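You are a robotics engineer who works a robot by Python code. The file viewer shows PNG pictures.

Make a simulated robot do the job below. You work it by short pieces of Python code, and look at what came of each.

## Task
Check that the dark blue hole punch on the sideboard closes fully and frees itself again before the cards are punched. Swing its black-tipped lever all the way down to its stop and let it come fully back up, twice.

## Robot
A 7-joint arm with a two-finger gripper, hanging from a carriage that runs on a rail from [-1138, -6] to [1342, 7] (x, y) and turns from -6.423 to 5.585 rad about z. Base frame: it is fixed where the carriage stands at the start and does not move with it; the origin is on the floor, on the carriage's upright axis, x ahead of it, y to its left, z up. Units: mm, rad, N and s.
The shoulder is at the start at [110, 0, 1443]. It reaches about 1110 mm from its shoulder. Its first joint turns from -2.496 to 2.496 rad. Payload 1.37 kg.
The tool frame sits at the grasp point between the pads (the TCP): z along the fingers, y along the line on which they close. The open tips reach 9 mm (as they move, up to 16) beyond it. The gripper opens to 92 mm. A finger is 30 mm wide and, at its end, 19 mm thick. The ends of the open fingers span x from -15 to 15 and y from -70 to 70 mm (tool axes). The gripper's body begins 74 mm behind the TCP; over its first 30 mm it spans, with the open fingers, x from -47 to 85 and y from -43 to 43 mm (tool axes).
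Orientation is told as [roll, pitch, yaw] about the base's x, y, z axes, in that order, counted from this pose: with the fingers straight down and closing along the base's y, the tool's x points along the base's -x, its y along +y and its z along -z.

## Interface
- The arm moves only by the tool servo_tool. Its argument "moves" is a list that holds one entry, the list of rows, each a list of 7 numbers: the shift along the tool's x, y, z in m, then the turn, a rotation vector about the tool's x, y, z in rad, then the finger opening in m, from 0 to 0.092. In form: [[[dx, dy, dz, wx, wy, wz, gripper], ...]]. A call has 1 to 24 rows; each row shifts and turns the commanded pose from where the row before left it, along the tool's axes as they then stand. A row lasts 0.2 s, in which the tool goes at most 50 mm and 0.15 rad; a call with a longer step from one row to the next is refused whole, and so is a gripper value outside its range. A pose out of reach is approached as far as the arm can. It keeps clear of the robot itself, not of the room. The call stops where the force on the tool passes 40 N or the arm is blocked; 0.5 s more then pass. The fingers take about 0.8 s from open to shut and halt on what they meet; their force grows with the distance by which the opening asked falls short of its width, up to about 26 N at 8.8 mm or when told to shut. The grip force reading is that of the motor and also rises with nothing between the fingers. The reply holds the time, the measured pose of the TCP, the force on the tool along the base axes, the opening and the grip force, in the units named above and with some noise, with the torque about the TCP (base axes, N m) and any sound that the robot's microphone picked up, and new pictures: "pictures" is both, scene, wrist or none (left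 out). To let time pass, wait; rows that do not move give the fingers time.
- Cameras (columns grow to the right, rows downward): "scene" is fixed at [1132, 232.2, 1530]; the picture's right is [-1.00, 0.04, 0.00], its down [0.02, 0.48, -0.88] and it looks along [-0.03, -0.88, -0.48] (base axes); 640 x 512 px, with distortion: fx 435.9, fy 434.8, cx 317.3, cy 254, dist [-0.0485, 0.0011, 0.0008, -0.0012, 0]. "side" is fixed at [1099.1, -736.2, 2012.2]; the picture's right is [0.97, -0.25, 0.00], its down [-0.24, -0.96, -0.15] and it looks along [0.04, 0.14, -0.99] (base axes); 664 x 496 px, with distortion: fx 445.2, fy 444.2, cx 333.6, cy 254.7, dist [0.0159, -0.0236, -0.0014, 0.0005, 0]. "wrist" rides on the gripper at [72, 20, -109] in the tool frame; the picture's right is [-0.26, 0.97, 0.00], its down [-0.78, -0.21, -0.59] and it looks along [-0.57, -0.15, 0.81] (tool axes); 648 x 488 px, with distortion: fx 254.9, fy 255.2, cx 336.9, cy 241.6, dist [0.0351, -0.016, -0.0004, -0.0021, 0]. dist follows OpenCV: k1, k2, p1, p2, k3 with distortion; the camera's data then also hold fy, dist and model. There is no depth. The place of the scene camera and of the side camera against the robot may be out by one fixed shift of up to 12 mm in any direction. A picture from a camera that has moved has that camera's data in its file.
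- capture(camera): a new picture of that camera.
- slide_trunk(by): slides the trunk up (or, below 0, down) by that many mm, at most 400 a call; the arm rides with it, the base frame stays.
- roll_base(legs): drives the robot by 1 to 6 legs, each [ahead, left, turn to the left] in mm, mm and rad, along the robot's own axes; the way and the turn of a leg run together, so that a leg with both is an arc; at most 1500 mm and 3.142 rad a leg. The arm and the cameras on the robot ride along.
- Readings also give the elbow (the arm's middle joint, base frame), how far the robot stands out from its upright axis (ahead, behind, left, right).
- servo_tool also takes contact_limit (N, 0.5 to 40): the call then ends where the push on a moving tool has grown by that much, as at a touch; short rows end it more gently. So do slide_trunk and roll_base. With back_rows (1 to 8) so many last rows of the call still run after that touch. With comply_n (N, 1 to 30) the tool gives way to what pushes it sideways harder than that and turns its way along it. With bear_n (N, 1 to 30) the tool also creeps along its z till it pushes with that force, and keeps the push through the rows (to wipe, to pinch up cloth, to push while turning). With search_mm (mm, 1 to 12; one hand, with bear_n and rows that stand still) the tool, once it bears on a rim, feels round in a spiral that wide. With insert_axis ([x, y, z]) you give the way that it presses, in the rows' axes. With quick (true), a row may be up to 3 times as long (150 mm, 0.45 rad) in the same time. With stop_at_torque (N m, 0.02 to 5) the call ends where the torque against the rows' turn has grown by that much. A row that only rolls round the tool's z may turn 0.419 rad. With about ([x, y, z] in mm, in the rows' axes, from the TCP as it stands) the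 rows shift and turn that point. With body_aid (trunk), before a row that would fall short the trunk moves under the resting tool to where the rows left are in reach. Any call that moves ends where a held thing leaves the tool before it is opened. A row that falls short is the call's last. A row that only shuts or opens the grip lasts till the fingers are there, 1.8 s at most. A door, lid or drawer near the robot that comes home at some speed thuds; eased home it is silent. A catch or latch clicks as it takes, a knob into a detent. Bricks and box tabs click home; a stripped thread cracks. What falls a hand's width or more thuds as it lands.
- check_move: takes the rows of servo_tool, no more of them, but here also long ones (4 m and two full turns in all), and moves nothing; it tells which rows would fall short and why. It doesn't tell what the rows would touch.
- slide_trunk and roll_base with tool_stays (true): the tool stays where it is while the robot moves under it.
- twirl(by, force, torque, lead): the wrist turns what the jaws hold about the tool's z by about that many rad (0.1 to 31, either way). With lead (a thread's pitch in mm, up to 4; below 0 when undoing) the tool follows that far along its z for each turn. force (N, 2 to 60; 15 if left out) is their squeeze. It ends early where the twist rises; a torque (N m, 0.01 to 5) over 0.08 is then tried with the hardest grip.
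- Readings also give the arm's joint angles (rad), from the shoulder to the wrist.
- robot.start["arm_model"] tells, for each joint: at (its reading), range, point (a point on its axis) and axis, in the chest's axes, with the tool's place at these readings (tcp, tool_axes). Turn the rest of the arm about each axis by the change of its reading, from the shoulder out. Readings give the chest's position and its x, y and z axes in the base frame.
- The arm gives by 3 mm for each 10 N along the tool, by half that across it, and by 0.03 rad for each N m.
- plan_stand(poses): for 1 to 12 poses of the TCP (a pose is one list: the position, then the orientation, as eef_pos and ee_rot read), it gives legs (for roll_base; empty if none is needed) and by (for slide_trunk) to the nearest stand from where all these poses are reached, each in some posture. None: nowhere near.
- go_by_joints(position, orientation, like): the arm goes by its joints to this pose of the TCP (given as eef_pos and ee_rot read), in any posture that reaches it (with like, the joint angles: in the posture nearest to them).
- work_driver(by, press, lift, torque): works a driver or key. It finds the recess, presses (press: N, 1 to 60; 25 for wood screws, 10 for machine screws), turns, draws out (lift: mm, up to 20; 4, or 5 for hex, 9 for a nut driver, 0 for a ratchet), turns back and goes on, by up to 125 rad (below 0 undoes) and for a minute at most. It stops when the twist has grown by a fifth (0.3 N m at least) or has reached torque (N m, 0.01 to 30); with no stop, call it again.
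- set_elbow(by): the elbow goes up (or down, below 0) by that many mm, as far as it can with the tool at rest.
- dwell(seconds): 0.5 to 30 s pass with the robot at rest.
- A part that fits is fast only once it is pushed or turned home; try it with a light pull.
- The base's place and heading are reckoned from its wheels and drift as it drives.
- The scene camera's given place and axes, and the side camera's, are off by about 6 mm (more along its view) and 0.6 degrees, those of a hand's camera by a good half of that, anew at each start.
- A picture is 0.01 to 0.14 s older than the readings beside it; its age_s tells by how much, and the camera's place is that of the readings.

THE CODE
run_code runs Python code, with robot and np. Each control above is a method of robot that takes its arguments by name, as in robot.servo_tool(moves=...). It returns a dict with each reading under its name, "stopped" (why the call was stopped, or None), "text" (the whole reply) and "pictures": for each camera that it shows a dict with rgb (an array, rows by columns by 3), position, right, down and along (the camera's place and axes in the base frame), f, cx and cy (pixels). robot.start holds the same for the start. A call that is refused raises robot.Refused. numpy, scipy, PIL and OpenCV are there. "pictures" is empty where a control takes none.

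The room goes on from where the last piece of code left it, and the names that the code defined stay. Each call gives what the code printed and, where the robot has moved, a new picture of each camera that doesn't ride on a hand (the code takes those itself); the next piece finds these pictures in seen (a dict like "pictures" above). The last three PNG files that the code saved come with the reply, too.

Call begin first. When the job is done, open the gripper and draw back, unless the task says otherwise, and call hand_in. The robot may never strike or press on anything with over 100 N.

Request:
begin()

```text
The code runs in /workdir/runs/start0.
time_s: 0.0
eef_pos: [578.8, -550.4, 1099.0]
ee_rot: [0.0, 0.0, 0.0]
ft_force: [-0.6, -0.3, 0.7]
wrist_torque: [0.01, 0.0, -0.03]
gripper_width: 91.5
grip_force: 0.1
joint angles: [0.712, 0.552, 0.103, 0.077, -0.019, -0.654, -0.923]
elbow: [444.1, -365.3, 1335.6]
trunk travel left (down, up): [-275.0, 306.0]
robot x, y, heading: [5.3, -0.7, 0.004]
stands out: [646.0, 140.0, 109.0, 621.0]
chest position: [0.5, 0.6, 1358.8]
chest axes: [[1.0, 0.0, 0.0], [0.0, 1.0, 0.0], [0.0, 0.0, 1.0]]
at 0 s; pictures: scene, side
```

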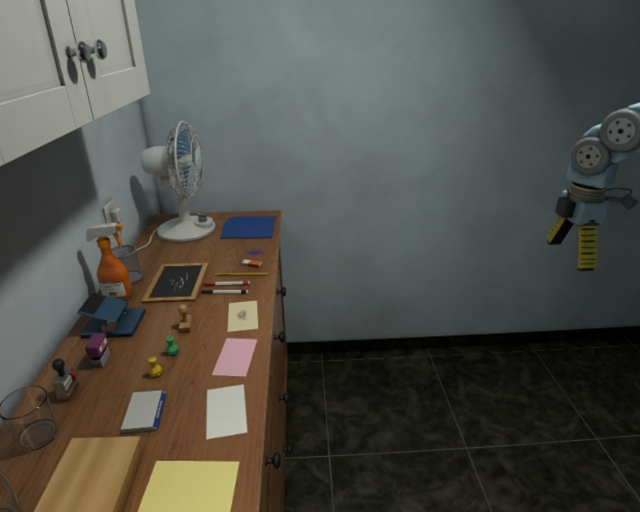

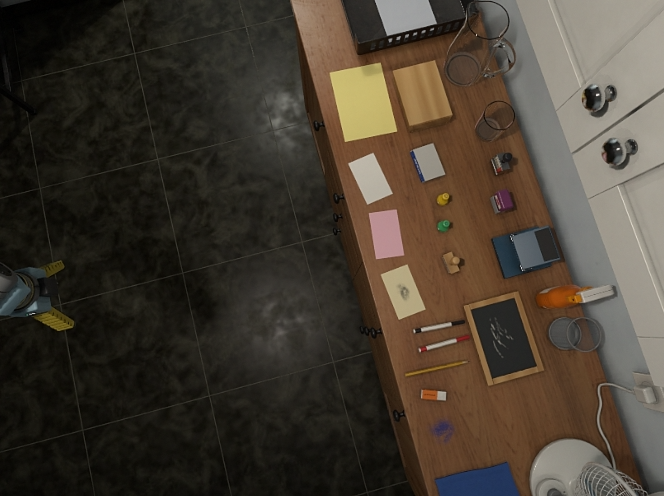

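```python
import numpy as np, cv2
from PIL import Image
print({k:v for k,v in robot.start.items() if k not in('pictures',)})
print(robot.start['pictures'].keys())
for k,p in robot.start['pictures'].items():
    print(k,{a:b for a,b in p.items() if a!='rgb'})
def crop(p,box,s,name):
    im=Image.fromarray(np.asarray(p['rgb']).astype(np.uint8)).crop(box)
    im=im.resize((im.width*s,im.height*s),Image.BICUBIC); im.save(name)
P=robot.start['pictures']
crop(P['scene'],(50,260,190,380),7,'a.png')
crop(P['side'],(460,190,600,320),7,'b.png')
w=robot.capture(camera='wrist')
print({a:b for a,b in w['pictures']['wrist'].items() if a!='rgb'})
Image.fromarray(w['pictures']['wrist']['rgb']).save('c.png')
```

```text
{'stopped': None, 'text': 'time_s: 0.0\neef_pos: [578.8, -550.4, 1099.0]\nee_rot: [0.0, 0.0, 0.0]\nft_force: [-0.6, -0.3, 0.7]\nwrist_torque: [0.01, 0.0, -0.03]\ngripper_width: 91.5\ngrip_force: 0.1\njoint angles: [0.712, 0.552, 0.103, 0.077, -0.019, -0.654, -0.923]\nelbow: [444.1, -365.3, 1335.6]\ntrunk travel left (down, up): [-275.0, 306.0]\nrobot x, y, heading: [5.3, -0.7, 0.004]\nstands out: [646.0, 140.0, 109.0, 621.0]\nchest position: [0.5, 0.6, 1358.8]\nchest axes: [[1.0, 0.0, 0.0], [0.0, 1.0, 0.0], [0.0, 0.0, 1.0]]', 'time_s': 0.0, 'eef_pos': [578.8, -550.4, 1099.0], 'ee_rot': [0.0, 0.0, 0.0], 'ft_force': [-0.6, -0.3, 0.7], 'wrist_torque': [0.01, 0.0, -0.03], 'gripper_width': 91.5, 'grip_force': 0.1, 'joint angles': [0.712, 0.552, 0.103, 0.077, -0.019, -0.654, -0.923], 'elbow': [444.1, -365.3, 1335.6], 'trunk travel left (down, up)': [-275.0, 306.0], 'robot x, y, heading': [5.3, -0.7, 0.004], 'stands out': [646.0, 140.0, 109.0, 621.0], 'chest position': [0.5, 0.6, 1358.8], 'chest axes': [[1.0, 0.0, 0.0], [0.0, 1.0, 0.0], [0.0, 0.0, 1.0]], 'arm_model': {'at': [0.71157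, 0.5517, 0.1028, 0.07732, -0.01868, -0.65432, -0.9238], 'range': [[-2.46091, 2.46091], [-0.41888, 0.64577], [-0.62832, 0.62832], [-0.29671, 0.64577], [-2.86234, 2.86234], [-0.68068, 0.68068], [-3.00197, 3.00197]], 'point': [[110.0, 0.0, 85.0], [183.1, -63.1, -88.8], [281.2, -156.9, -77.3], [442.6, -368.8, -23.8], [480.6, -419.1, 2.3], [579.2, -549.6, -46.3], [579.2, -549.6, -106.3]], 'axis': [[0.0, 0.0, -1.0], [-1.9592, -2.2719, 0.0], [0.1273, -0.1098, -1.9929], [-3.1734, -2.434, -0.0686], [0.5572, -0.7373, 0.382], [-2.3933, -1.8088, 0.0001], [-0.0002, 0.0002, -1.0]], 'slides': [False, False, False, False, False, False, False], 'tcp': [579.2, -549.5, -259.2], 'tool_axes': [[-1.0, -0.0002, 0.0002], [-0.0002, 1.0, 0.0002], [-0.0002, 0.0002, -1.0]]}}
dict_keys(['scene', 'wrist', 'side'])
scene {'position': array([1132. ,  232.2, 1530. ]), 'right': array([-0.9992,  0.039 ,  0.    ]), 'down': array([ 0.0187,  0.478 , -0.8782]), 'along': array([-0.0343, -0.8775, -0.4783]), 'f': 435.9, 'cx': 317.3, 'cy': 254.0, 'fy': 434.8, 'dist': array([-0.0485,  0.0011,  0.0008, -0.0012,  0.    ]), 'model': 'radial', 'age_s': 0.093}
wrist {'position': array([ 507.6, -529.6, 1207. ]), 'right': array([0.2625, 0.9649, 0.001 ]), 'down': array([ 0.7794, -0.2127,  0.5893]), 'along': array([ 0.5688, -0.154 , -0.8079]), 'f': 254.9, 'cx': 336.9, 'cy': 241.6, 'fy': 255.2, 'dist': array([ 0.0351, -0.016 , -0.0004, -0.0021,  0.    ]), 'model': 'radial', 'age_s': 0.013}
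side {'position': array([1099.1, -736.2, 2012.2]), 'right': array([ 0.9693, -0.2459,  0.    ]), 'down': array([-0.2432, -0.9587, -0.1474]), 'along': array([ 0.0363,  0.1429, -0.9891]), 'f': 445.2, 'cx': 333.6, 'cy': 254.7, 'fy': 444.2, 'dist': array([ 0.0159, -0.0236, -0.0014,  0.0005,  0.    ]), 'model': 'radial', 'age_s': 0.122}
{'position': array([ 507.6, -529.6, 1207. ]), 'right': array([0.2625, 0.9649, 0.001 ]), 'down': array([ 0.7794, -0.2127,  0.5893]), 'along': array([ 0.5688, -0.154 , -0.8079]), 'f': 254.9, 'cx': 336.9, 'cy': 241.6, 'fy': 255.2, 'dist': array([ 0.0351, -0.016 , -0.0004, -0.0021,  0.    ]), 'model': 'radial', 'age_s': 0.013}
at 0 s; pictures: a.png, b.png, c.png
```

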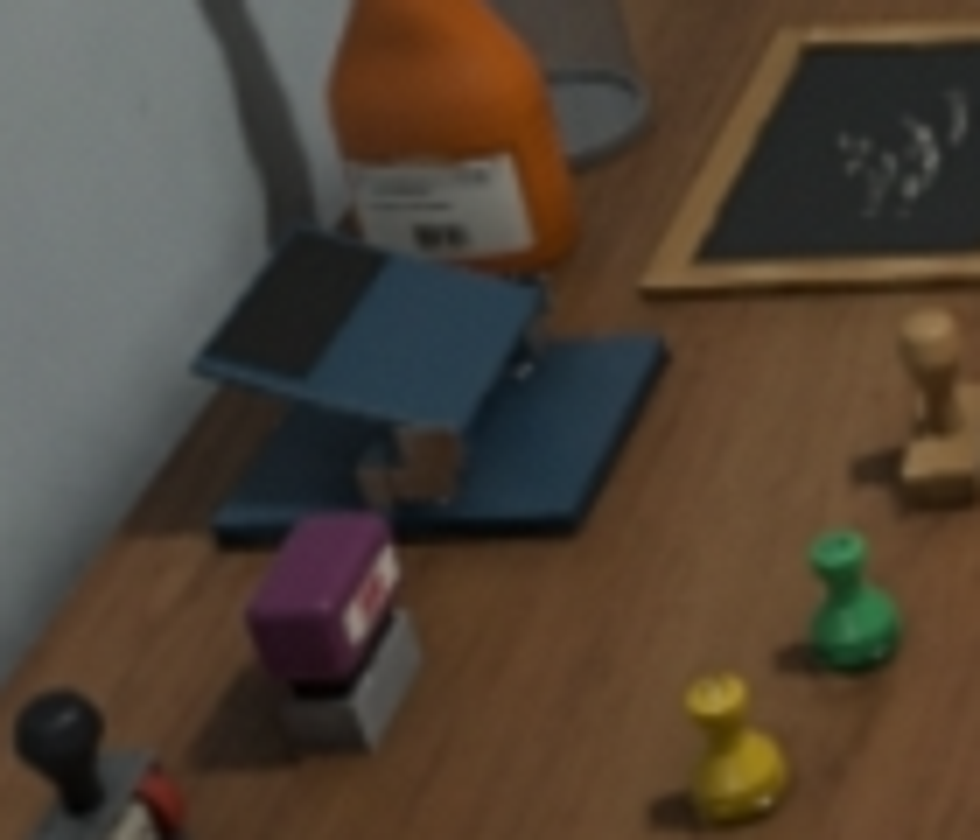

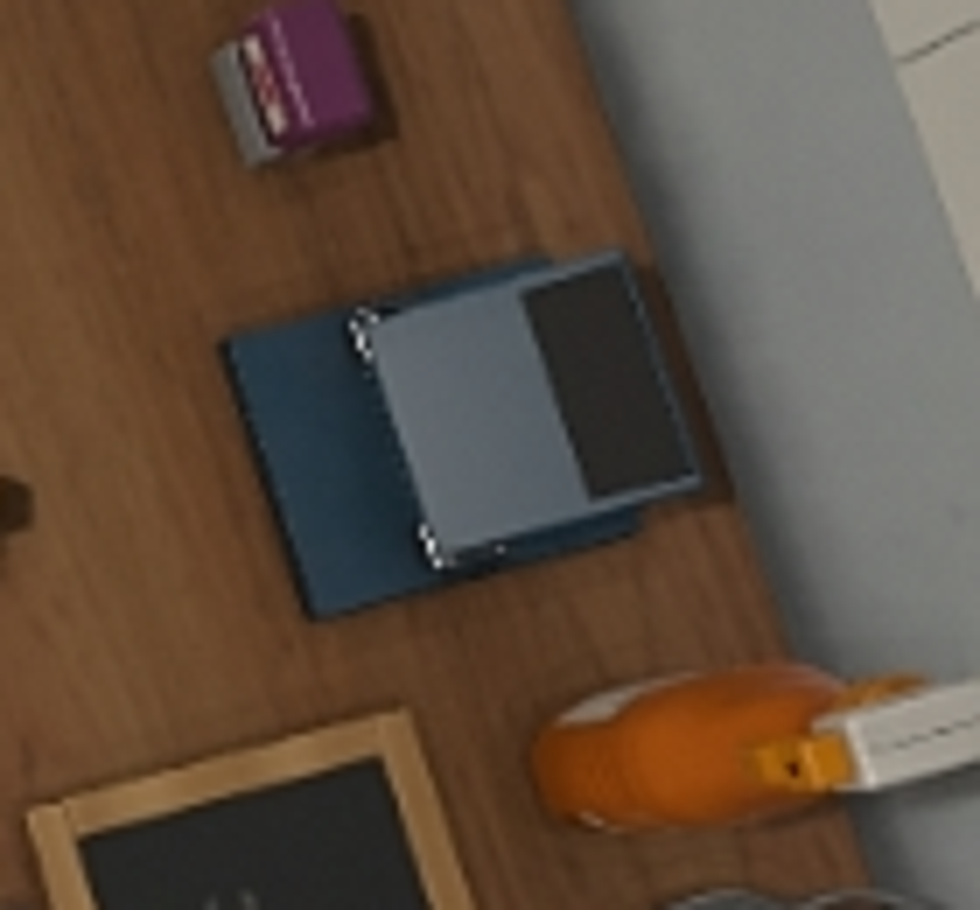

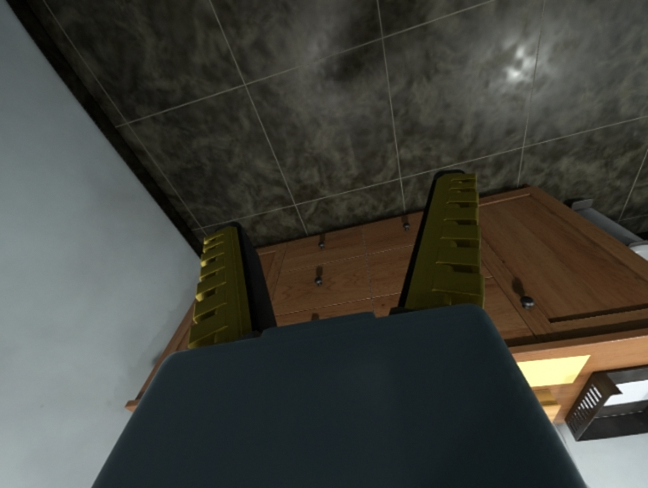

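```python
def ray(p,uv):
    K=np.array([[p['f'],0,p['cx']],[0,p['fy'],p['cy']],[0,0,1.]])
    n=cv2.undistortPoints(np.array([[uv]],float),K,np.array(p['dist'],float))[0,0]
    d=n[0]*np.array(p['right'])+n[1]*np.array(p['down'])+np.array(p['along'])
    return np.array(p['position'],float),d/np.linalg.norm(d)
def tri(*obs):
    A=np.zeros((3,3));b=np.zeros(3);R=[]
    for p,uv in obs:
        o,d=ray(p,uv);M=np.eye(3)-np.outer(d,d);A+=M;b+=M@o;R.append((o,M))
    x=np.linalg.solve(A,b)
    return x.round(1),[round(float(np.linalg.norm(M@(x-o))),1) for o,M in R]
def proj(p,X):
    K=np.array([[p['f'],0,p['cx']],[0,p['fy'],p['cy']],[0,0,1.]])
    X=np.atleast_2d(X).astype(float)-p['position']
    c=np.stack([X@p['right'],X@p['down'],X@p['along']],1)
    return cv2.projectPoints(c,np.zeros(3),np.zeros(3),K,np.array(p['dist'],float))[0][:,0]
def onz(p,uv,z):
    o,d=ray(p,uv);return (o+d*(z-o[2])/d[2]).round(1)
sc=lambda u,v:(50+(u+.5)/7-.5,260+(v+.5)/7-.5)
sd=lambda u,v:(460+(u+.5)/7-.5,190+(v+.5)/7-.5)
for n,a,b in [('tip near',(195,370),(622,250)),('tip far',(297,228),(703,487)),('hinge near',(463,428),(370,318)),('hinge far',(545,285),(447,560)),
 ('blk near',(305,376),(522,293)),('blk far',(385,255),(591,500)),
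 ('base nf',(580,515),(228,342)),('base ff',(665,338),(318,615)),('base nb',(215,520),(545,255))]:
    print(n,tri((P['scene'],sc(*a)),(P['side'],sd(*b))))
for n,a,b in [('pink1',(212,375),(375,259)),('pink',(226,338),(375,259)),('yellow',(239,461),(341,141)),('spraytop',(100,228),(600,292)),('knob1',(86,51),(595,97)),('knob2',(100,48),(617,151))]:
    print(n,tri((P['scene'],a),(P['side'],b)))
crop(P['scene'],(0,0,320,300),3,'a.png')
crop(P['side'],(400,0,664,400),3,'b.png')
```

```text
tip near (array([1682. , -637.8,  907.2]), [1.8, 1.8])
tip far (array([1683. , -727.2,  907. ]), [1.8, 1.8])
hinge near (array([1596.2, -637.3,  881.1]), [3.7, 3.7])
hinge far (array([1598.4, -729.8,  877.9]), [2.9, 2.9])
blk near (array([1646.8, -643.2,  899.7]), [1.1, 1.1])
blk far (array([1648.8, -721.5,  897.6]), [0.6, 0.6])
base nf (array([1558. , -629.6,  847.3]), [2.3, 2.3])
base ff (array([1560.3, -737.3,  846.8]), [1.9, 1.9])
base nb (array([1684.7, -627.1,  849.5]), [0.9, 0.9])
pink1 (array([1310.3, -586. ,  743.6]), [52.5, 52.5])
pink (array([1282.5, -601.2,  846.9]), [37.4, 37.4])
yellow (array([1245. , -264.9,  845.1]), [5.5, 5.5])
spraytop (array([1666.1, -818. , 1049.4]), [3.5, 3.5])
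knob1 (array([1479.9, -549.5, 1491.2]), [1.8, 1.8])
knob2 (array([1484.8, -622. , 1490.9]), [0.4, 0.4])
at 0 s; pictures: a.png, b.png
```

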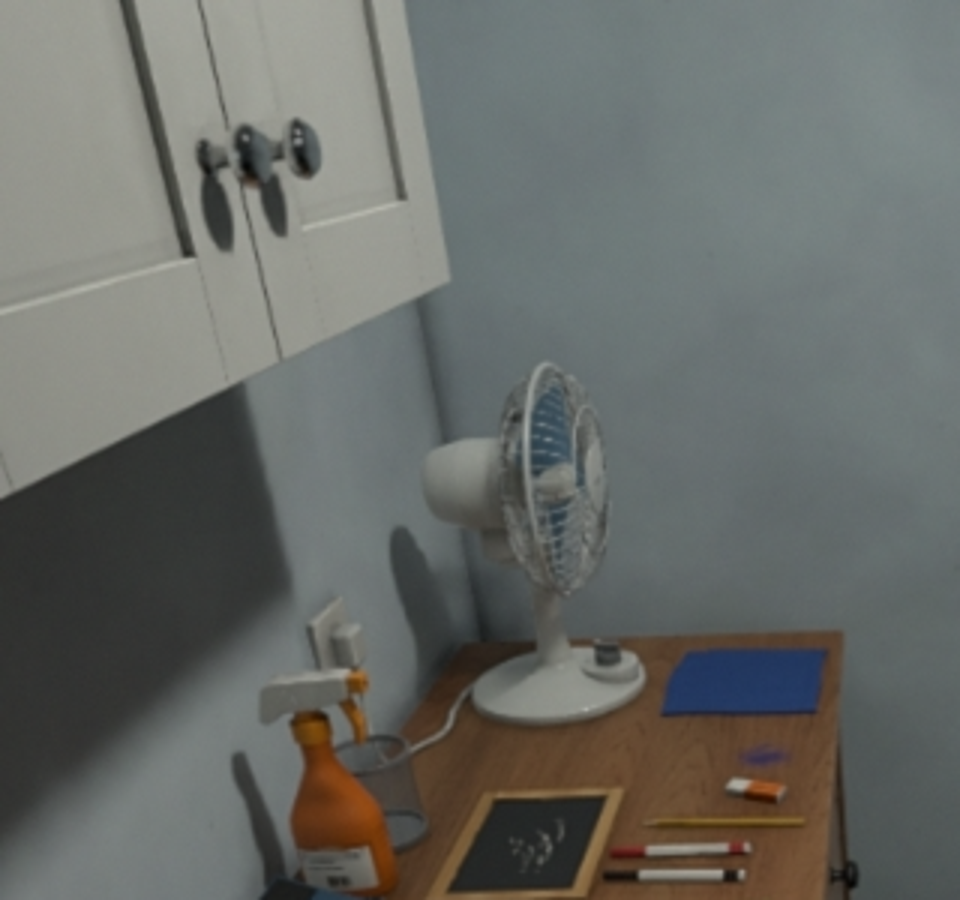

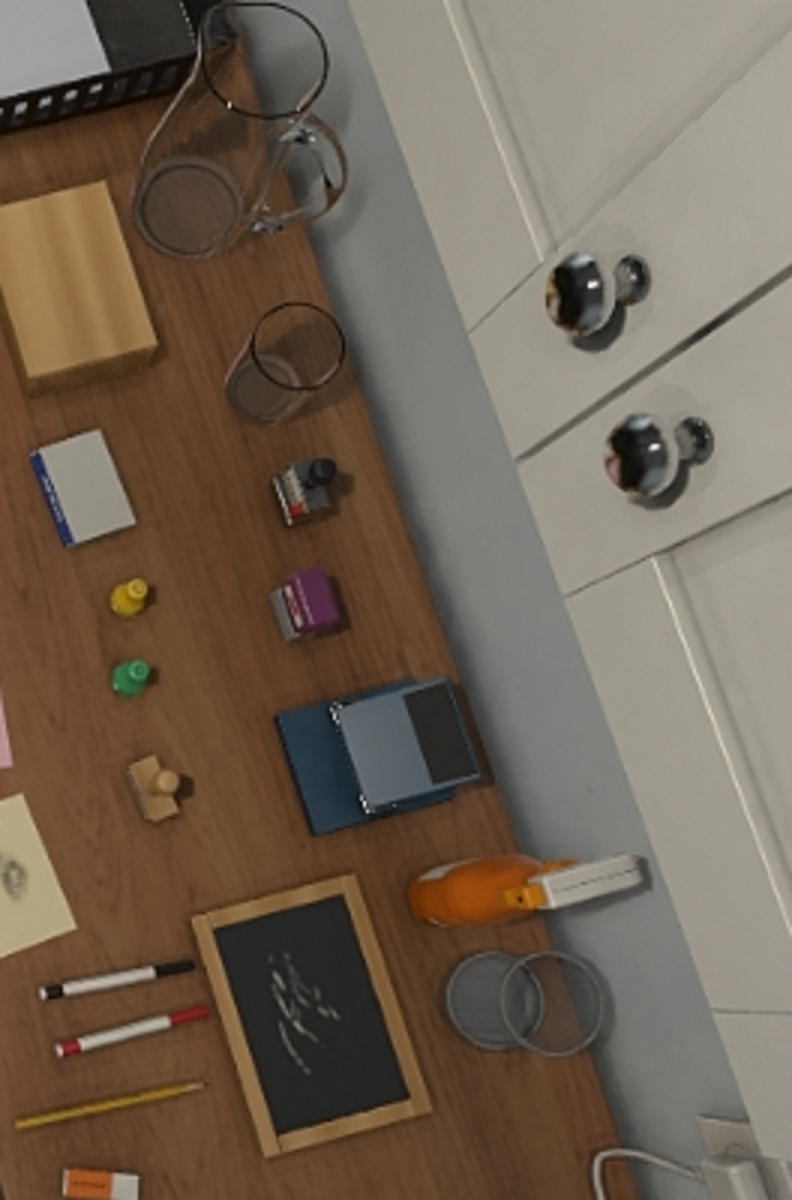

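```python
def plane(p,uv,ax,val):
    o,d=ray(p,uv);return (o+d*(val-o[ax])/d[ax]).round(1)
for x in (1500,1510,1520):
    print(x,plane(P['scene'],(150,93),0,x),plane(P['scene'],(0,166),0,x),plane(P['side'],(400+520/3,460/3),0,x))
print('door gap bottom',tri((P['scene'],(281/3,358/3)),(P['side'],(400+519/3,460/3))))
print('back edge',onz(P['side'],(400+455/3,680/3),838),onz(P['side'],(400+250/3,70/3),838))
print('front edge',onz(P['side'],(292,0),838),onz(P['side'],(425,490),838))
print(robot.plan_stand(poses=[[1665,-682,1000,0,0,0],[1665,-682,860,0,0,0],[1560,-682,1000,0,0,0]]))
print(robot.plan_stand(poses=[[1665,-682,1000,0,0,-0.5],[1665,-682,860,0,0,-0.5]]))
```

```text
1500 [1500.  -904.4 1372.7] [1500.  -290.2 1376.8] [1500.  -586.3 1385.4]
1510 [1510.  -935.3 1368.4] [1510.  -304.4 1372.6] [1510.  -582.6 1369.8]
1520 [1520.  -966.2 1364.2] [1520.  -318.6 1368.5] [1520.  -578.8 1354.2]
door gap bottom (array([1506.5, -583.6, 1373.6]), [0.5, 0.5])
back edge [1727.9 -636.9  838. ] [1725.2  -19.3  838. ]
front edge [1209.   188.6  838. ] [ 1215.9 -1192.9   838. ]
{'stopped': None, 'text': 'legs: [[1195.0, 6.1, 0.0], [0.0, 0.0, -1.047]]\nby: -100.0', 'legs': [[1195.0, 6.1, 0.0], [0.0, 0.0, -1.047]], 'by': -100.0, 'pictures': {}}
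{'stopped': None, 'text': 'legs: [[1195.0, 6.1, 0.0], [0.0, 0.0, -1.047]]\nby: -100.0', 'legs': [[1195.0, 6.1, 0.0], [0.0, 0.0, -1.047]], 'by': -100.0, 'pictures': {}}
at 0 s; pictures: scene, side
```

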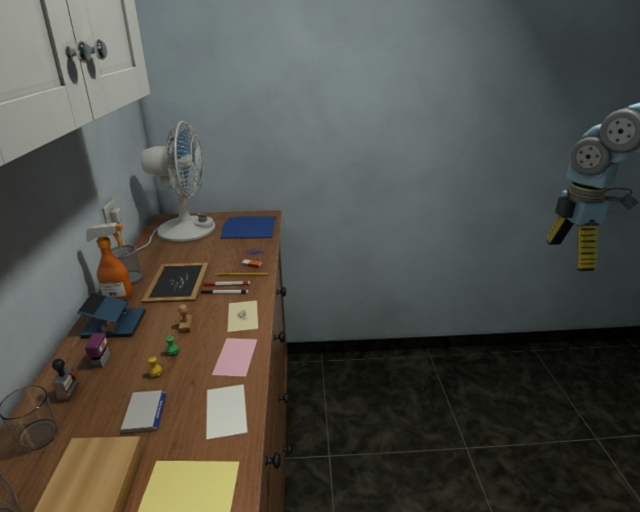

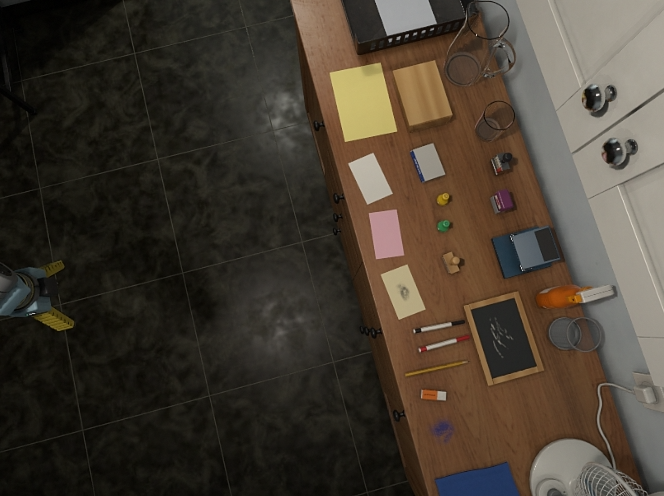

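```python
from scipy.spatial.transform import Rotation as Rot
R0=np.diag([-1.,1,-1])
def Rof(rpy): return Rot.from_euler('xyz',rpy).as_matrix()@R0
last=dict(robot.start)
def show(r):
    global last
    last=r
    print({k:r.get(k) for k in ('stopped','time_s','eef_pos','ee_rot','ft_force','wrist_torque','gripper_width','joint angles','elbow','robot x, y, heading')})
    for l in r['text'].split('\n'):
        if 'sound' in l.lower() or 'heard' in l.lower() or 'micro' in l.lower(): print('  !!',l)
def rows_to(pos,rpy=None,g=None,step=25,rstep=0.1,frm=None):
    frm=frm or last
    p0=np.array(frm['eef_pos'],float);Ra=Rof(frm['ee_rot'])
    Rb=Ra if rpy is None else Rof(rpy)
    rv=Rot.from_matrix(Ra.T@Rb).as_rotvec()
    d=np.array(pos,float)-p0
    n=int(max(1,np.ceil(np.linalg.norm(d)/step),np.ceil(np.linalg.norm(rv)/rstep)))
    rows=[];R=Ra.copy()
    for i in range(n):
        rows.append([*(R.T@d/n/1000),*(rv/n),g]);R=R@Rot.from_rotvec(rv/n).as_matrix()
    return [[float(x) for x in r] for r in rows]
def go(pos,rpy=None,g=0.0,step=25,**kw):
    rows=rows_to(pos,rpy,g,step)
    for i in range(0,len(rows),24):
        r=robot.servo_tool(moves=[rows[i:i+24]],**kw)
        if r['stopped']: break
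    show(r);return r
r=robot.slide_trunk(by=-100);show(r)
print(robot.check_move(moves=[rows_to([260,-682,1010],[0,0,0],0.092)])['text'])
r=go([260,-682,1010],[0,0,0],0.092)
print(r['text'])
```

```text
{'stopped': None, 'time_s': 1.9, 'eef_pos': [578.3, -548.9, 999.1], 'ee_rot': [0.0, 0.0, 0.0], 'ft_force': [-0.1, -0.2, -0.9], 'wrist_torque': [-0.03, 0.02, 0.0], 'gripper_width': 91.5, 'joint angles': [0.705, 0.553, 0.106, 0.077, -0.021, -0.654, -0.927], 'elbow': [444.5, -367.9, 1236.9], 'robot x, y, heading': [5.3, -0.7, 0.004]}
every row is in reach
{'stopped': None, 'time_s': 5.2, 'eef_pos': [262.9, -681.6, 1009.5], 'ee_rot': [0.0, 0.0, 0.0], 'ft_force': [-0.5, 0.5, 0.4], 'wrist_torque': [0.0, 0.04, 0.01], 'gripper_width': 91.5, 'joint angles': [0.845, 0.595, 0.337, 0.026, -0.138, -0.613, -1.545], 'elbow': [255.1, -454.7, 1268.3], 'robot x, y, heading': [5.3, -0.7, 0.004]}
time_s: 5.2
eef_pos: [262.9, -681.6, 1009.5]
ee_rot: [0.0, 0.0, 0.0]
ft_force: [-0.5, 0.5, 0.4]
wrist_torque: [0.0, 0.04, 0.01]
gripper_width: 91.5
grip_force: 0.0
joint angles: [0.845, 0.595, 0.337, 0.026, -0.138, -0.613, -1.545]
elbow: [255.1, -454.7, 1268.3]
joints allow a turn about the tool's z of: [4.538, -1.396]
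trunk travel left (down, up): [-175.0, 406.0]
robot x, y, heading: [5.3, -0.7, 0.004]
stands out: [351.0, 140.0, 109.0, 753.0]
chest position: [-0.3, 0.3, 1266.5]
chest axes: [[1.0, 0.0001, 0.0001], [-0.0001, 1.0, 0.0], [-0.0001, 0.0, 1.0]]
at 5 s; pictures: scene, side
```

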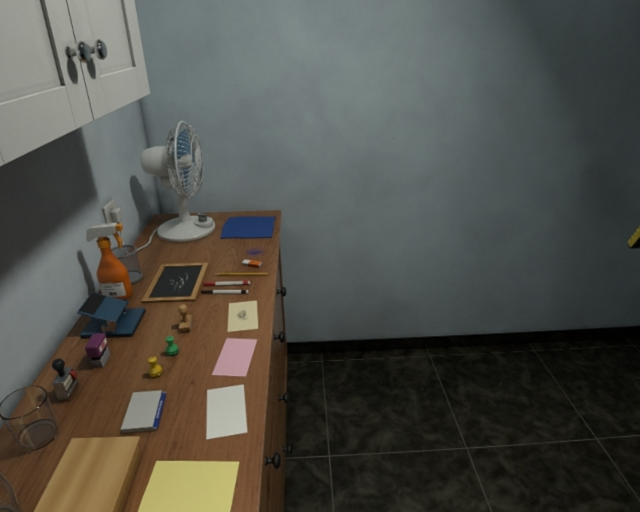

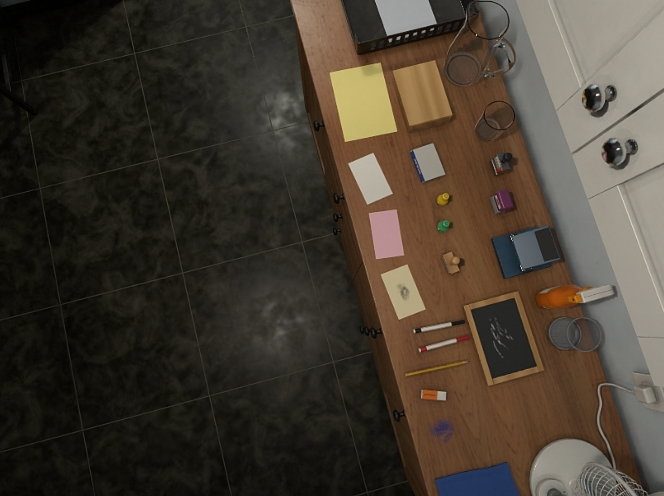

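```python
r=robot.roll_base(legs=[[950,0,0]]);show(r);print(r['text'])
w=robot.capture(camera='wrist')['pictures']['wrist']
Image.fromarray(w['rgb']).save('c.png')
```

```text
{'stopped': None, 'time_s': 10.1, 'eef_pos': [1185.0, -675.5, 1009.7], 'ee_rot': [0.001, 0.0, 0.003], 'ft_force': [-0.3, -0.1, 0.2], 'wrist_torque': [0.01, 0.01, 0.01], 'gripper_width': 91.5, 'joint angles': [0.843, 0.595, 0.337, 0.026, -0.138, -0.613, -1.545], 'elbow': [1178.1, -449.6, 1267.7], 'robot x, y, heading': [921.9, 6.7, 0.003]}
time_s: 10.1
eef_pos: [1185.0, -675.5, 1009.7]
ee_rot: [0.001, 0.0, 0.003]
ft_force: [-0.3, -0.1, 0.2]
wrist_torque: [0.01, 0.01, 0.01]
gripper_width: 91.5
grip_force: 0.1
joint angles: [0.843, 0.595, 0.337, 0.026, -0.138, -0.613, -1.545]
elbow: [1178.1, -449.6, 1267.7]
trunk travel left (down, up): [-183.0, 398.0]
robot x, y, heading: [921.9, 6.7, 0.003]
stands out: [351.0, 140.0, 109.0, 753.0]
chest position: [921.9, 4.6, 1267.2]
chest axes: [[1.0, 0.0035, -0.0001], [-0.0035, 1.0, 0.0], [0.0001, 0.0, 1.0]]
at 10 s; pictures: scene, side, c.png
```

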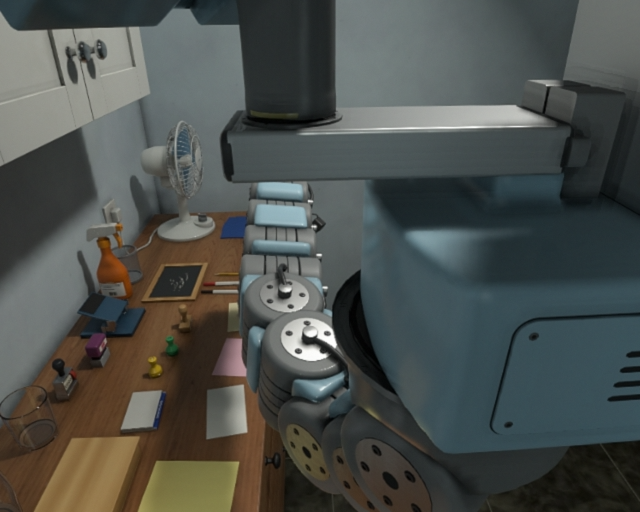

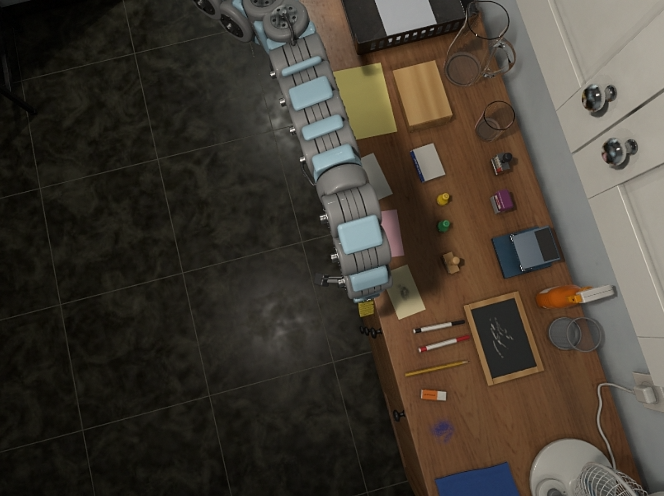

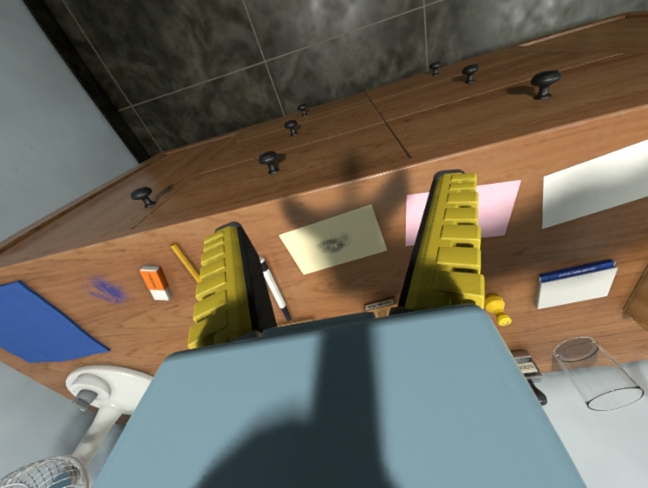

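```python
r=robot.roll_base(legs=[[0,0,-1.1]],tool_stays=True);show(r);print(r['text'])
```

```text
{'stopped': None, 'time_s': 17.7, 'eef_pos': [1181.7, -678.6, 1010.5], 'ee_rot': [-0.001, -0.001, 0.001], 'ft_force': [-0.3, 0.2, -0.5], 'wrist_torque': [0.03, 0.02, -0.03], 'gripper_width': 91.5, 'joint angles': [-0.565, 0.527, 0.62, 0.127, -0.01, -0.693, -1.574], 'elbow': [1183.8, -456.4, 1225.2], 'robot x, y, heading': [921.6, 5.4, -0.897]}
time_s: 17.7
eef_pos: [1181.7, -678.6, 1010.5]
ee_rot: [-0.001, -0.001, 0.001]
ft_force: [-0.3, 0.2, -0.5]
wrist_torque: [0.03, 0.02, -0.03]
gripper_width: 91.5
grip_force: 0.0
joint angles: [-0.565, 0.527, 0.62, 0.127, -0.01, -0.693, -1.574]
elbow: [1183.8, -456.4, 1225.2]
trunk travel left (down, up): [-180.0, 401.0]
robot x, y, heading: [921.6, 5.4, -0.897]
stands out: [764.0, 140.0, 160.0, 290.0]
chest position: [920.3, 3.7, 1261.9]
chest axes: [[0.624, -0.7814, 0.0], [0.7814, 0.624, -0.0001], [0.0001, 0.0, 1.0]]
cut short: leg 1
at 18 s; pictures: scene, side
```

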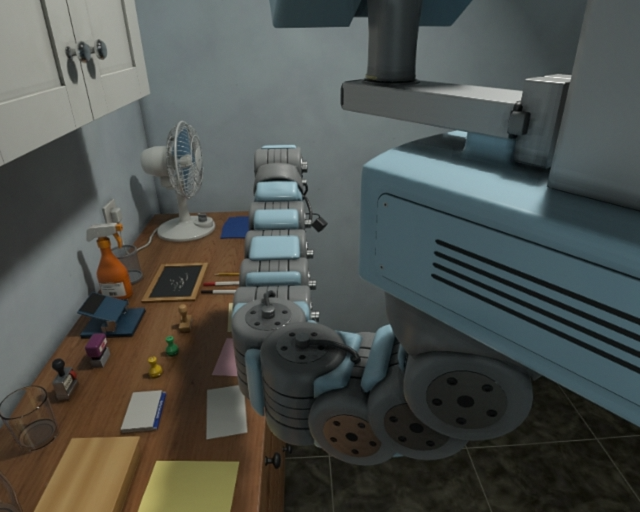

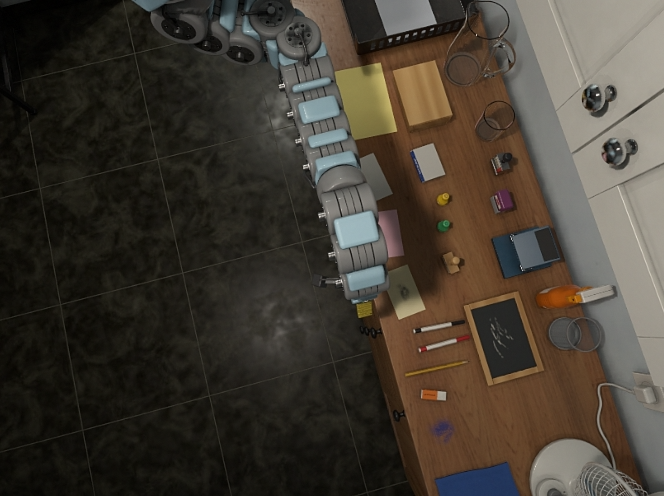

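```python
print(robot.check_move(moves=[rows_to([1330,-682,1010],[0,0,0],0.092)])['text'])
r=go([1330,-682,1010],[0,0,0],0.092)
r=robot.roll_base(legs=[[0,0,-0.22]],tool_stays=True);show(r);print(r['text'])
h=r['robot x, y, heading'][2]
r=robot.roll_base(legs=[[160*np.cos(h),-160*np.sin(h),0]],contact_limit=15);show(r);print(r['text'])
w1=robot.capture(camera='wrist')['pictures']['wrist']
Image.fromarray(w1['rgb']).save('c.png')
```

```text
every row is in reach
{'stopped': None, 'time_s': 19.4, 'eef_pos': [1331.0, -682.3, 1009.6], 'ee_rot': [-0.001, 0.001, -0.001], 'ft_force': [0.2, 0.4, 0.2], 'wrist_torque': [0.01, 0.0, -0.04], 'gripper_width': 91.5, 'joint angles': [-0.426, 0.588, 0.387, 0.038, -0.141, -0.618, -1.274], 'elbow': [1262.7, -464.2, 1263.1], 'robot x, y, heading': [921.6, 5.4, -0.897]}
{'stopped': None, 'time_s': 21.9, 'eef_pos': [1333.7, -681.4, 1009.9], 'ee_rot': [-0.003, 0.0, -0.005], 'ft_force': [-0.7, -0.8, -0.2], 'wrist_torque': [0.01, -0.02, -0.01], 'gripper_width': 91.5, 'joint angles': [-0.681, 0.564, 0.387, 0.061, -0.089, -0.632, -1.23], 'elbow': [1260.4, -465.6, 1255.1], 'robot x, y, heading': [922.3, 1.6, -1.113]}
time_s: 21.9
eef_pos: [1333.7, -681.4, 1009.9]
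ee_rot: [-0.003, 0.0, -0.005]
ft_force: [-0.7, -0.8, -0.2]
wrist_torque: [0.01, -0.02, -0.01]
gripper_width: 91.5
grip_force: 0.0
joint angles: [-0.681, 0.564, 0.387, 0.061, -0.089, -0.632, -1.23]
elbow: [1260.4, -465.6, 1255.1]
trunk travel left (down, up): [-196.0, 385.0]
robot x, y, heading: [922.3, 1.6, -1.113]
stands out: [867.0, 140.0, 193.0, 126.0]
chest position: [920.4, 4.4, 1279.0]
chest axes: [[0.4408, -0.8976, 0.0001], [0.8976, 0.4408, 0.0], [0.0, 0.0001, 1.0]]
{'stopped': None, 'time_s': 25.9, 'eef_pos': [1489.1, -682.5, 1009.1], 'ee_rot': [-0.006, -0.001, -0.007], 'ft_force': [0.3, -0.1, -0.5], 'wrist_torque': [0.0, 0.04, -0.01], 'gripper_width': 91.5, 'joint angles': [-0.681, 0.564, 0.387, 0.061, -0.089, -0.632, -1.23], 'elbow': [1415.3, -465.0, 1258.6], 'robot x, y, heading': [1082.6, 6.8, -1.117]}
time_s: 25.9
eef_pos: [1489.1, -682.5, 1009.1]
ee_rot: [-0.006, -0.001, -0.007]
ft_force: [0.3, -0.1, -0.5]
wrist_torque: [0.0, 0.04, -0.01]
gripper_width: 91.5
grip_force: 0.1
joint angles: [-0.681, 0.564, 0.387, 0.061, -0.089, -0.632, -1.23]
elbow: [1415.3, -465.0, 1258.6]
trunk travel left (down, up): [-196.0, 385.0]
robot x, y, heading: [1082.6, 6.8, -1.117]
stands out: [867.0, 140.0, 193.0, 126.0]
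chest position: [1080.6, 5.3, 1279.6]
chest axes: [[0.4366, -0.8997, 0.0], [0.8997, 0.4366, 0.0], [0.0, 0.0, 1.0]]
at 26 s; pictures: scene, side, c.png
```

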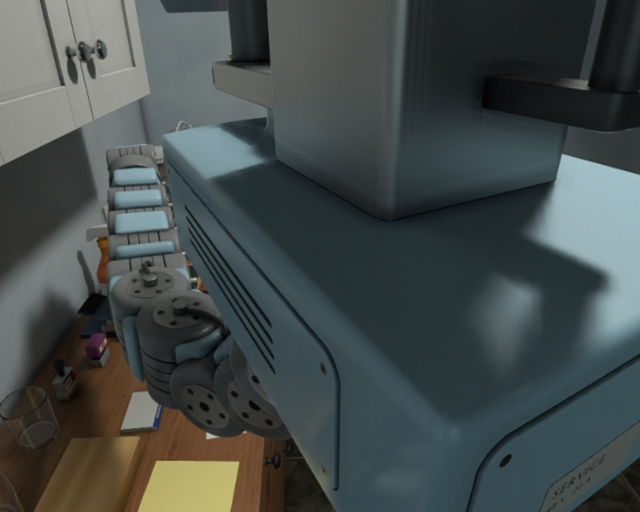

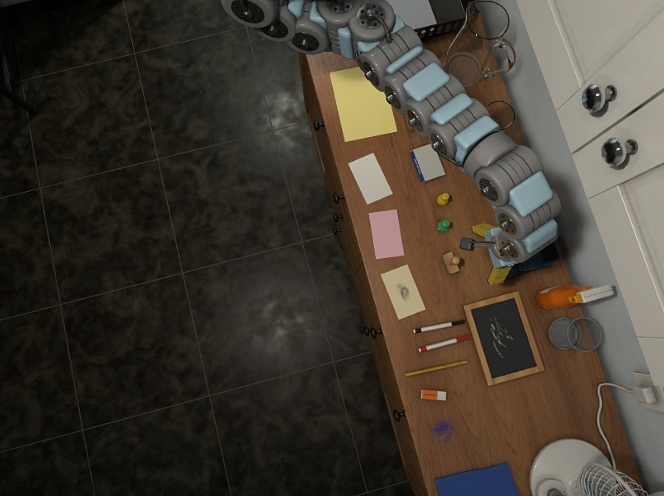

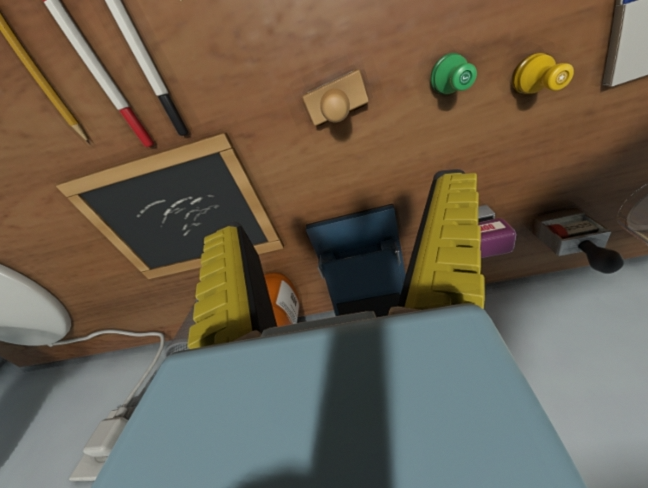

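```python
r=robot.slide_trunk(by=-35);show(r)
h=r['robot x, y, heading'][2]
r=robot.roll_base(legs=[[110*np.cos(h),-110*np.sin(h),0]],contact_limit=10);show(r);print(r['text'])
w2=robot.capture(camera='wrist')['pictures']['wrist']
Image.fromarray(w2['rgb']).save('c.png')
crop(w2,(220,80,460,340),4,'a.png')
print({a:b for a,b in w2.items() if a!='rgb'})
print(robot.check_move(moves=[rows_to([1665,-682,960],[0,0,0],0)+[[0,0,0.025,0,0,0,0]]*4])['text'])
```

```text
{'stopped': None, 'time_s': 26.9, 'eef_pos': [1489.8, -682.0, 974.4], 'ee_rot': [-0.006, -0.001, -0.007], 'ft_force': [-0.7, 0.1, 0.5], 'wrist_torque': [0.01, -0.01, -0.01], 'gripper_width': 91.5, 'joint angles': [-0.682, 0.564, 0.389, 0.061, -0.091, -0.632, -1.23], 'elbow': [1416.5, -467.0, 1220.6], 'robot x, y, heading': [1082.7, 6.7, -1.117]}
{'stopped': None, 'time_s': 29.8, 'eef_pos': [1598.3, -682.0, 975.6], 'ee_rot': [-0.006, -0.001, -0.007], 'ft_force': [-0.7, 0.0, -0.5], 'wrist_torque': [0.0, 0.04, 0.01], 'gripper_width': 91.5, 'joint angles': [-0.679, 0.564, 0.387, 0.061, -0.091, -0.632, -1.23], 'elbow': [1526.7, -466.1, 1223.1], 'robot x, y, heading': [1189.5, 3.6, -1.115]}
time_s: 29.8
eef_pos: [1598.3, -682.0, 975.6]
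ee_rot: [-0.006, -0.001, -0.007]
ft_force: [-0.7, 0.0, -0.5]
wrist_torque: [0.0, 0.04, 0.01]
gripper_width: 91.5
grip_force: 0.1
joint angles: [-0.679, 0.564, 0.387, 0.061, -0.091, -0.632, -1.23]
elbow: [1526.7, -466.1, 1223.1]
trunk travel left (down, up): [-161.0, 420.0]
robot x, y, heading: [1189.5, 3.6, -1.115]
stands out: [867.0, 140.0, 193.0, 126.0]
chest position: [1189.4, 6.0, 1244.7]
chest axes: [[0.4363, -0.8998, 0.0001], [0.8998, 0.4363, -0.0002], [0.0001, 0.0002, 1.0]]
{'position': array([1526.1, -661.5, 1081.7]), 'right': array([ 0.269 ,  0.9631, -0.005 ]), 'down': array([ 0.7796, -0.2147,  0.5884]), 'along': array([ 0.5656, -0.1621, -0.8086]), 'f': 254.9, 'cx': 336.9, 'cy': 241.6, 'fy': 255.2, 'dist': array([ 0.0351, -0.016 , -0.0004, -0.0021,  0.    ]), 'model': 'radial', 'age_s': 0.032}
every row is in reach
at 30 s; pictures: scene, side, c.png, a.png
```

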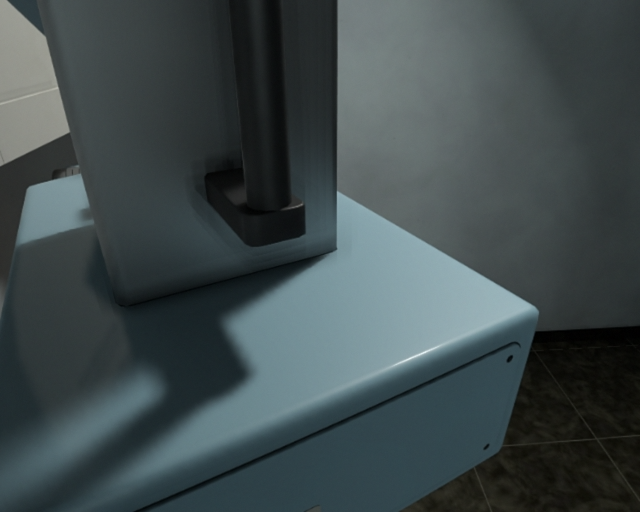

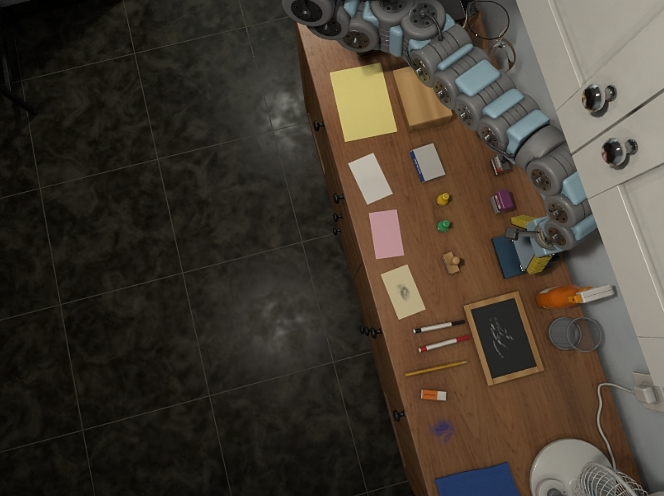

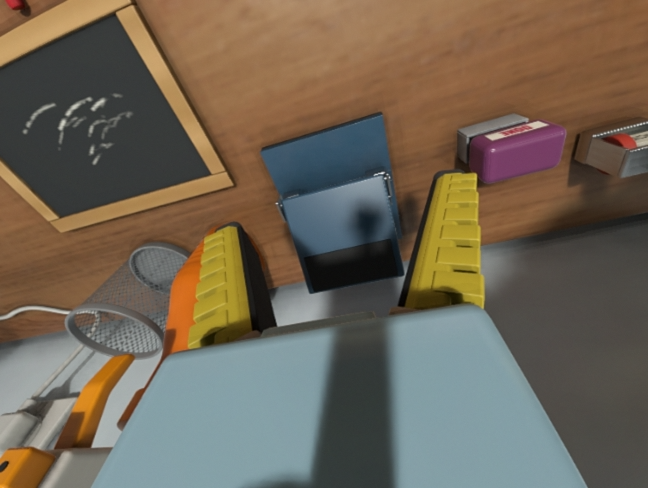

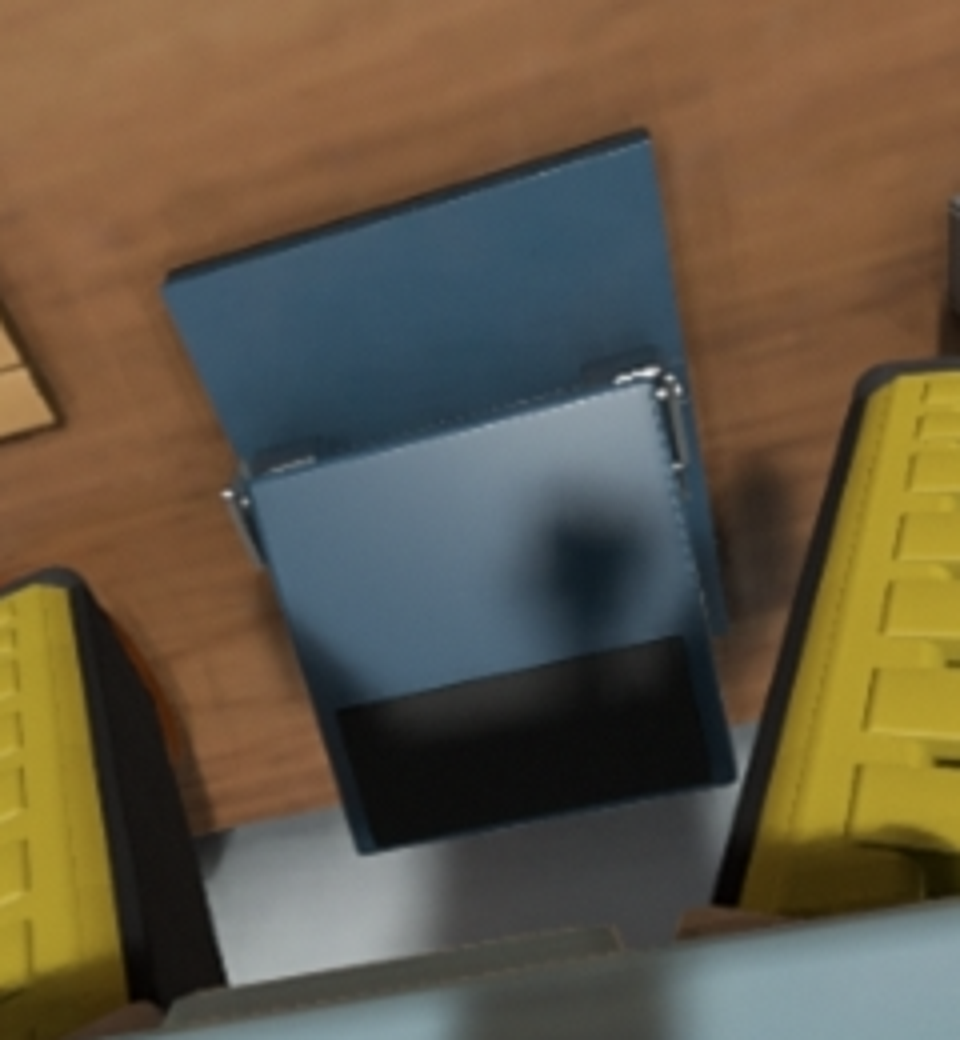

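```python
crop(P['scene'],(90,185,140,240),10,'a.png')
crop(P['side'],(614,360,664,415),10,'b.png')
wc=lambda u,v:(220+(u+.5)/4-.5,80+(v+.5)/4-.5)
for n,uv,z in [('tip near',(735,783),907),('tip far',(360,855),907),('blk near',(683,636),899),('blk far',(336,711),899),('hinge near',(652,380),880),('hinge far',(250,483),880),('base nf',(650,140),847),('base ff',(165,288),847)]:
    print(n,onz(w2,wc(*uv),z))
r=go([1640,-682,975],[0,0,0],0.092,contact_limit=8)
w3=robot.capture(camera='wrist')['pictures']['wrist']
crop(w3,(220,20,460,280),4,'c.png')
```

```text
tip near [1702.4 -647.1  907. ]
tip far [1702.3 -739.7  907. ]
blk near [1663.3 -652.   899. ]
blk far [1663.1 -732.7  899. ]
hinge near [1611.9 -647.6  880. ]
hinge far [1611.6 -736.1  880. ]
base nf [1574.8 -637.2  847. ]
base ff [1575.6 -747.6  847. ]
{'stopped': None, 'time_s': 31.9, 'eef_pos': [1640.9, -682.1, 974.4], 'ee_rot': [-0.003, 0.006, -0.002], 'ft_force': [-0.5, -0.1, 0.5], 'wrist_torque': [0.02, 0.04, -0.01], 'gripper_width': 91.5, 'joint angles': [-0.524, 0.585, 0.251, 0.019, -0.098, -0.602, -1.112], 'elbow': [1544.3, -477.8, 1238.4], 'robot x, y, heading': [1189.6, 3.6, -1.115]}
at 32 s; pictures: scene, side, a.png, b.png, c.png
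```

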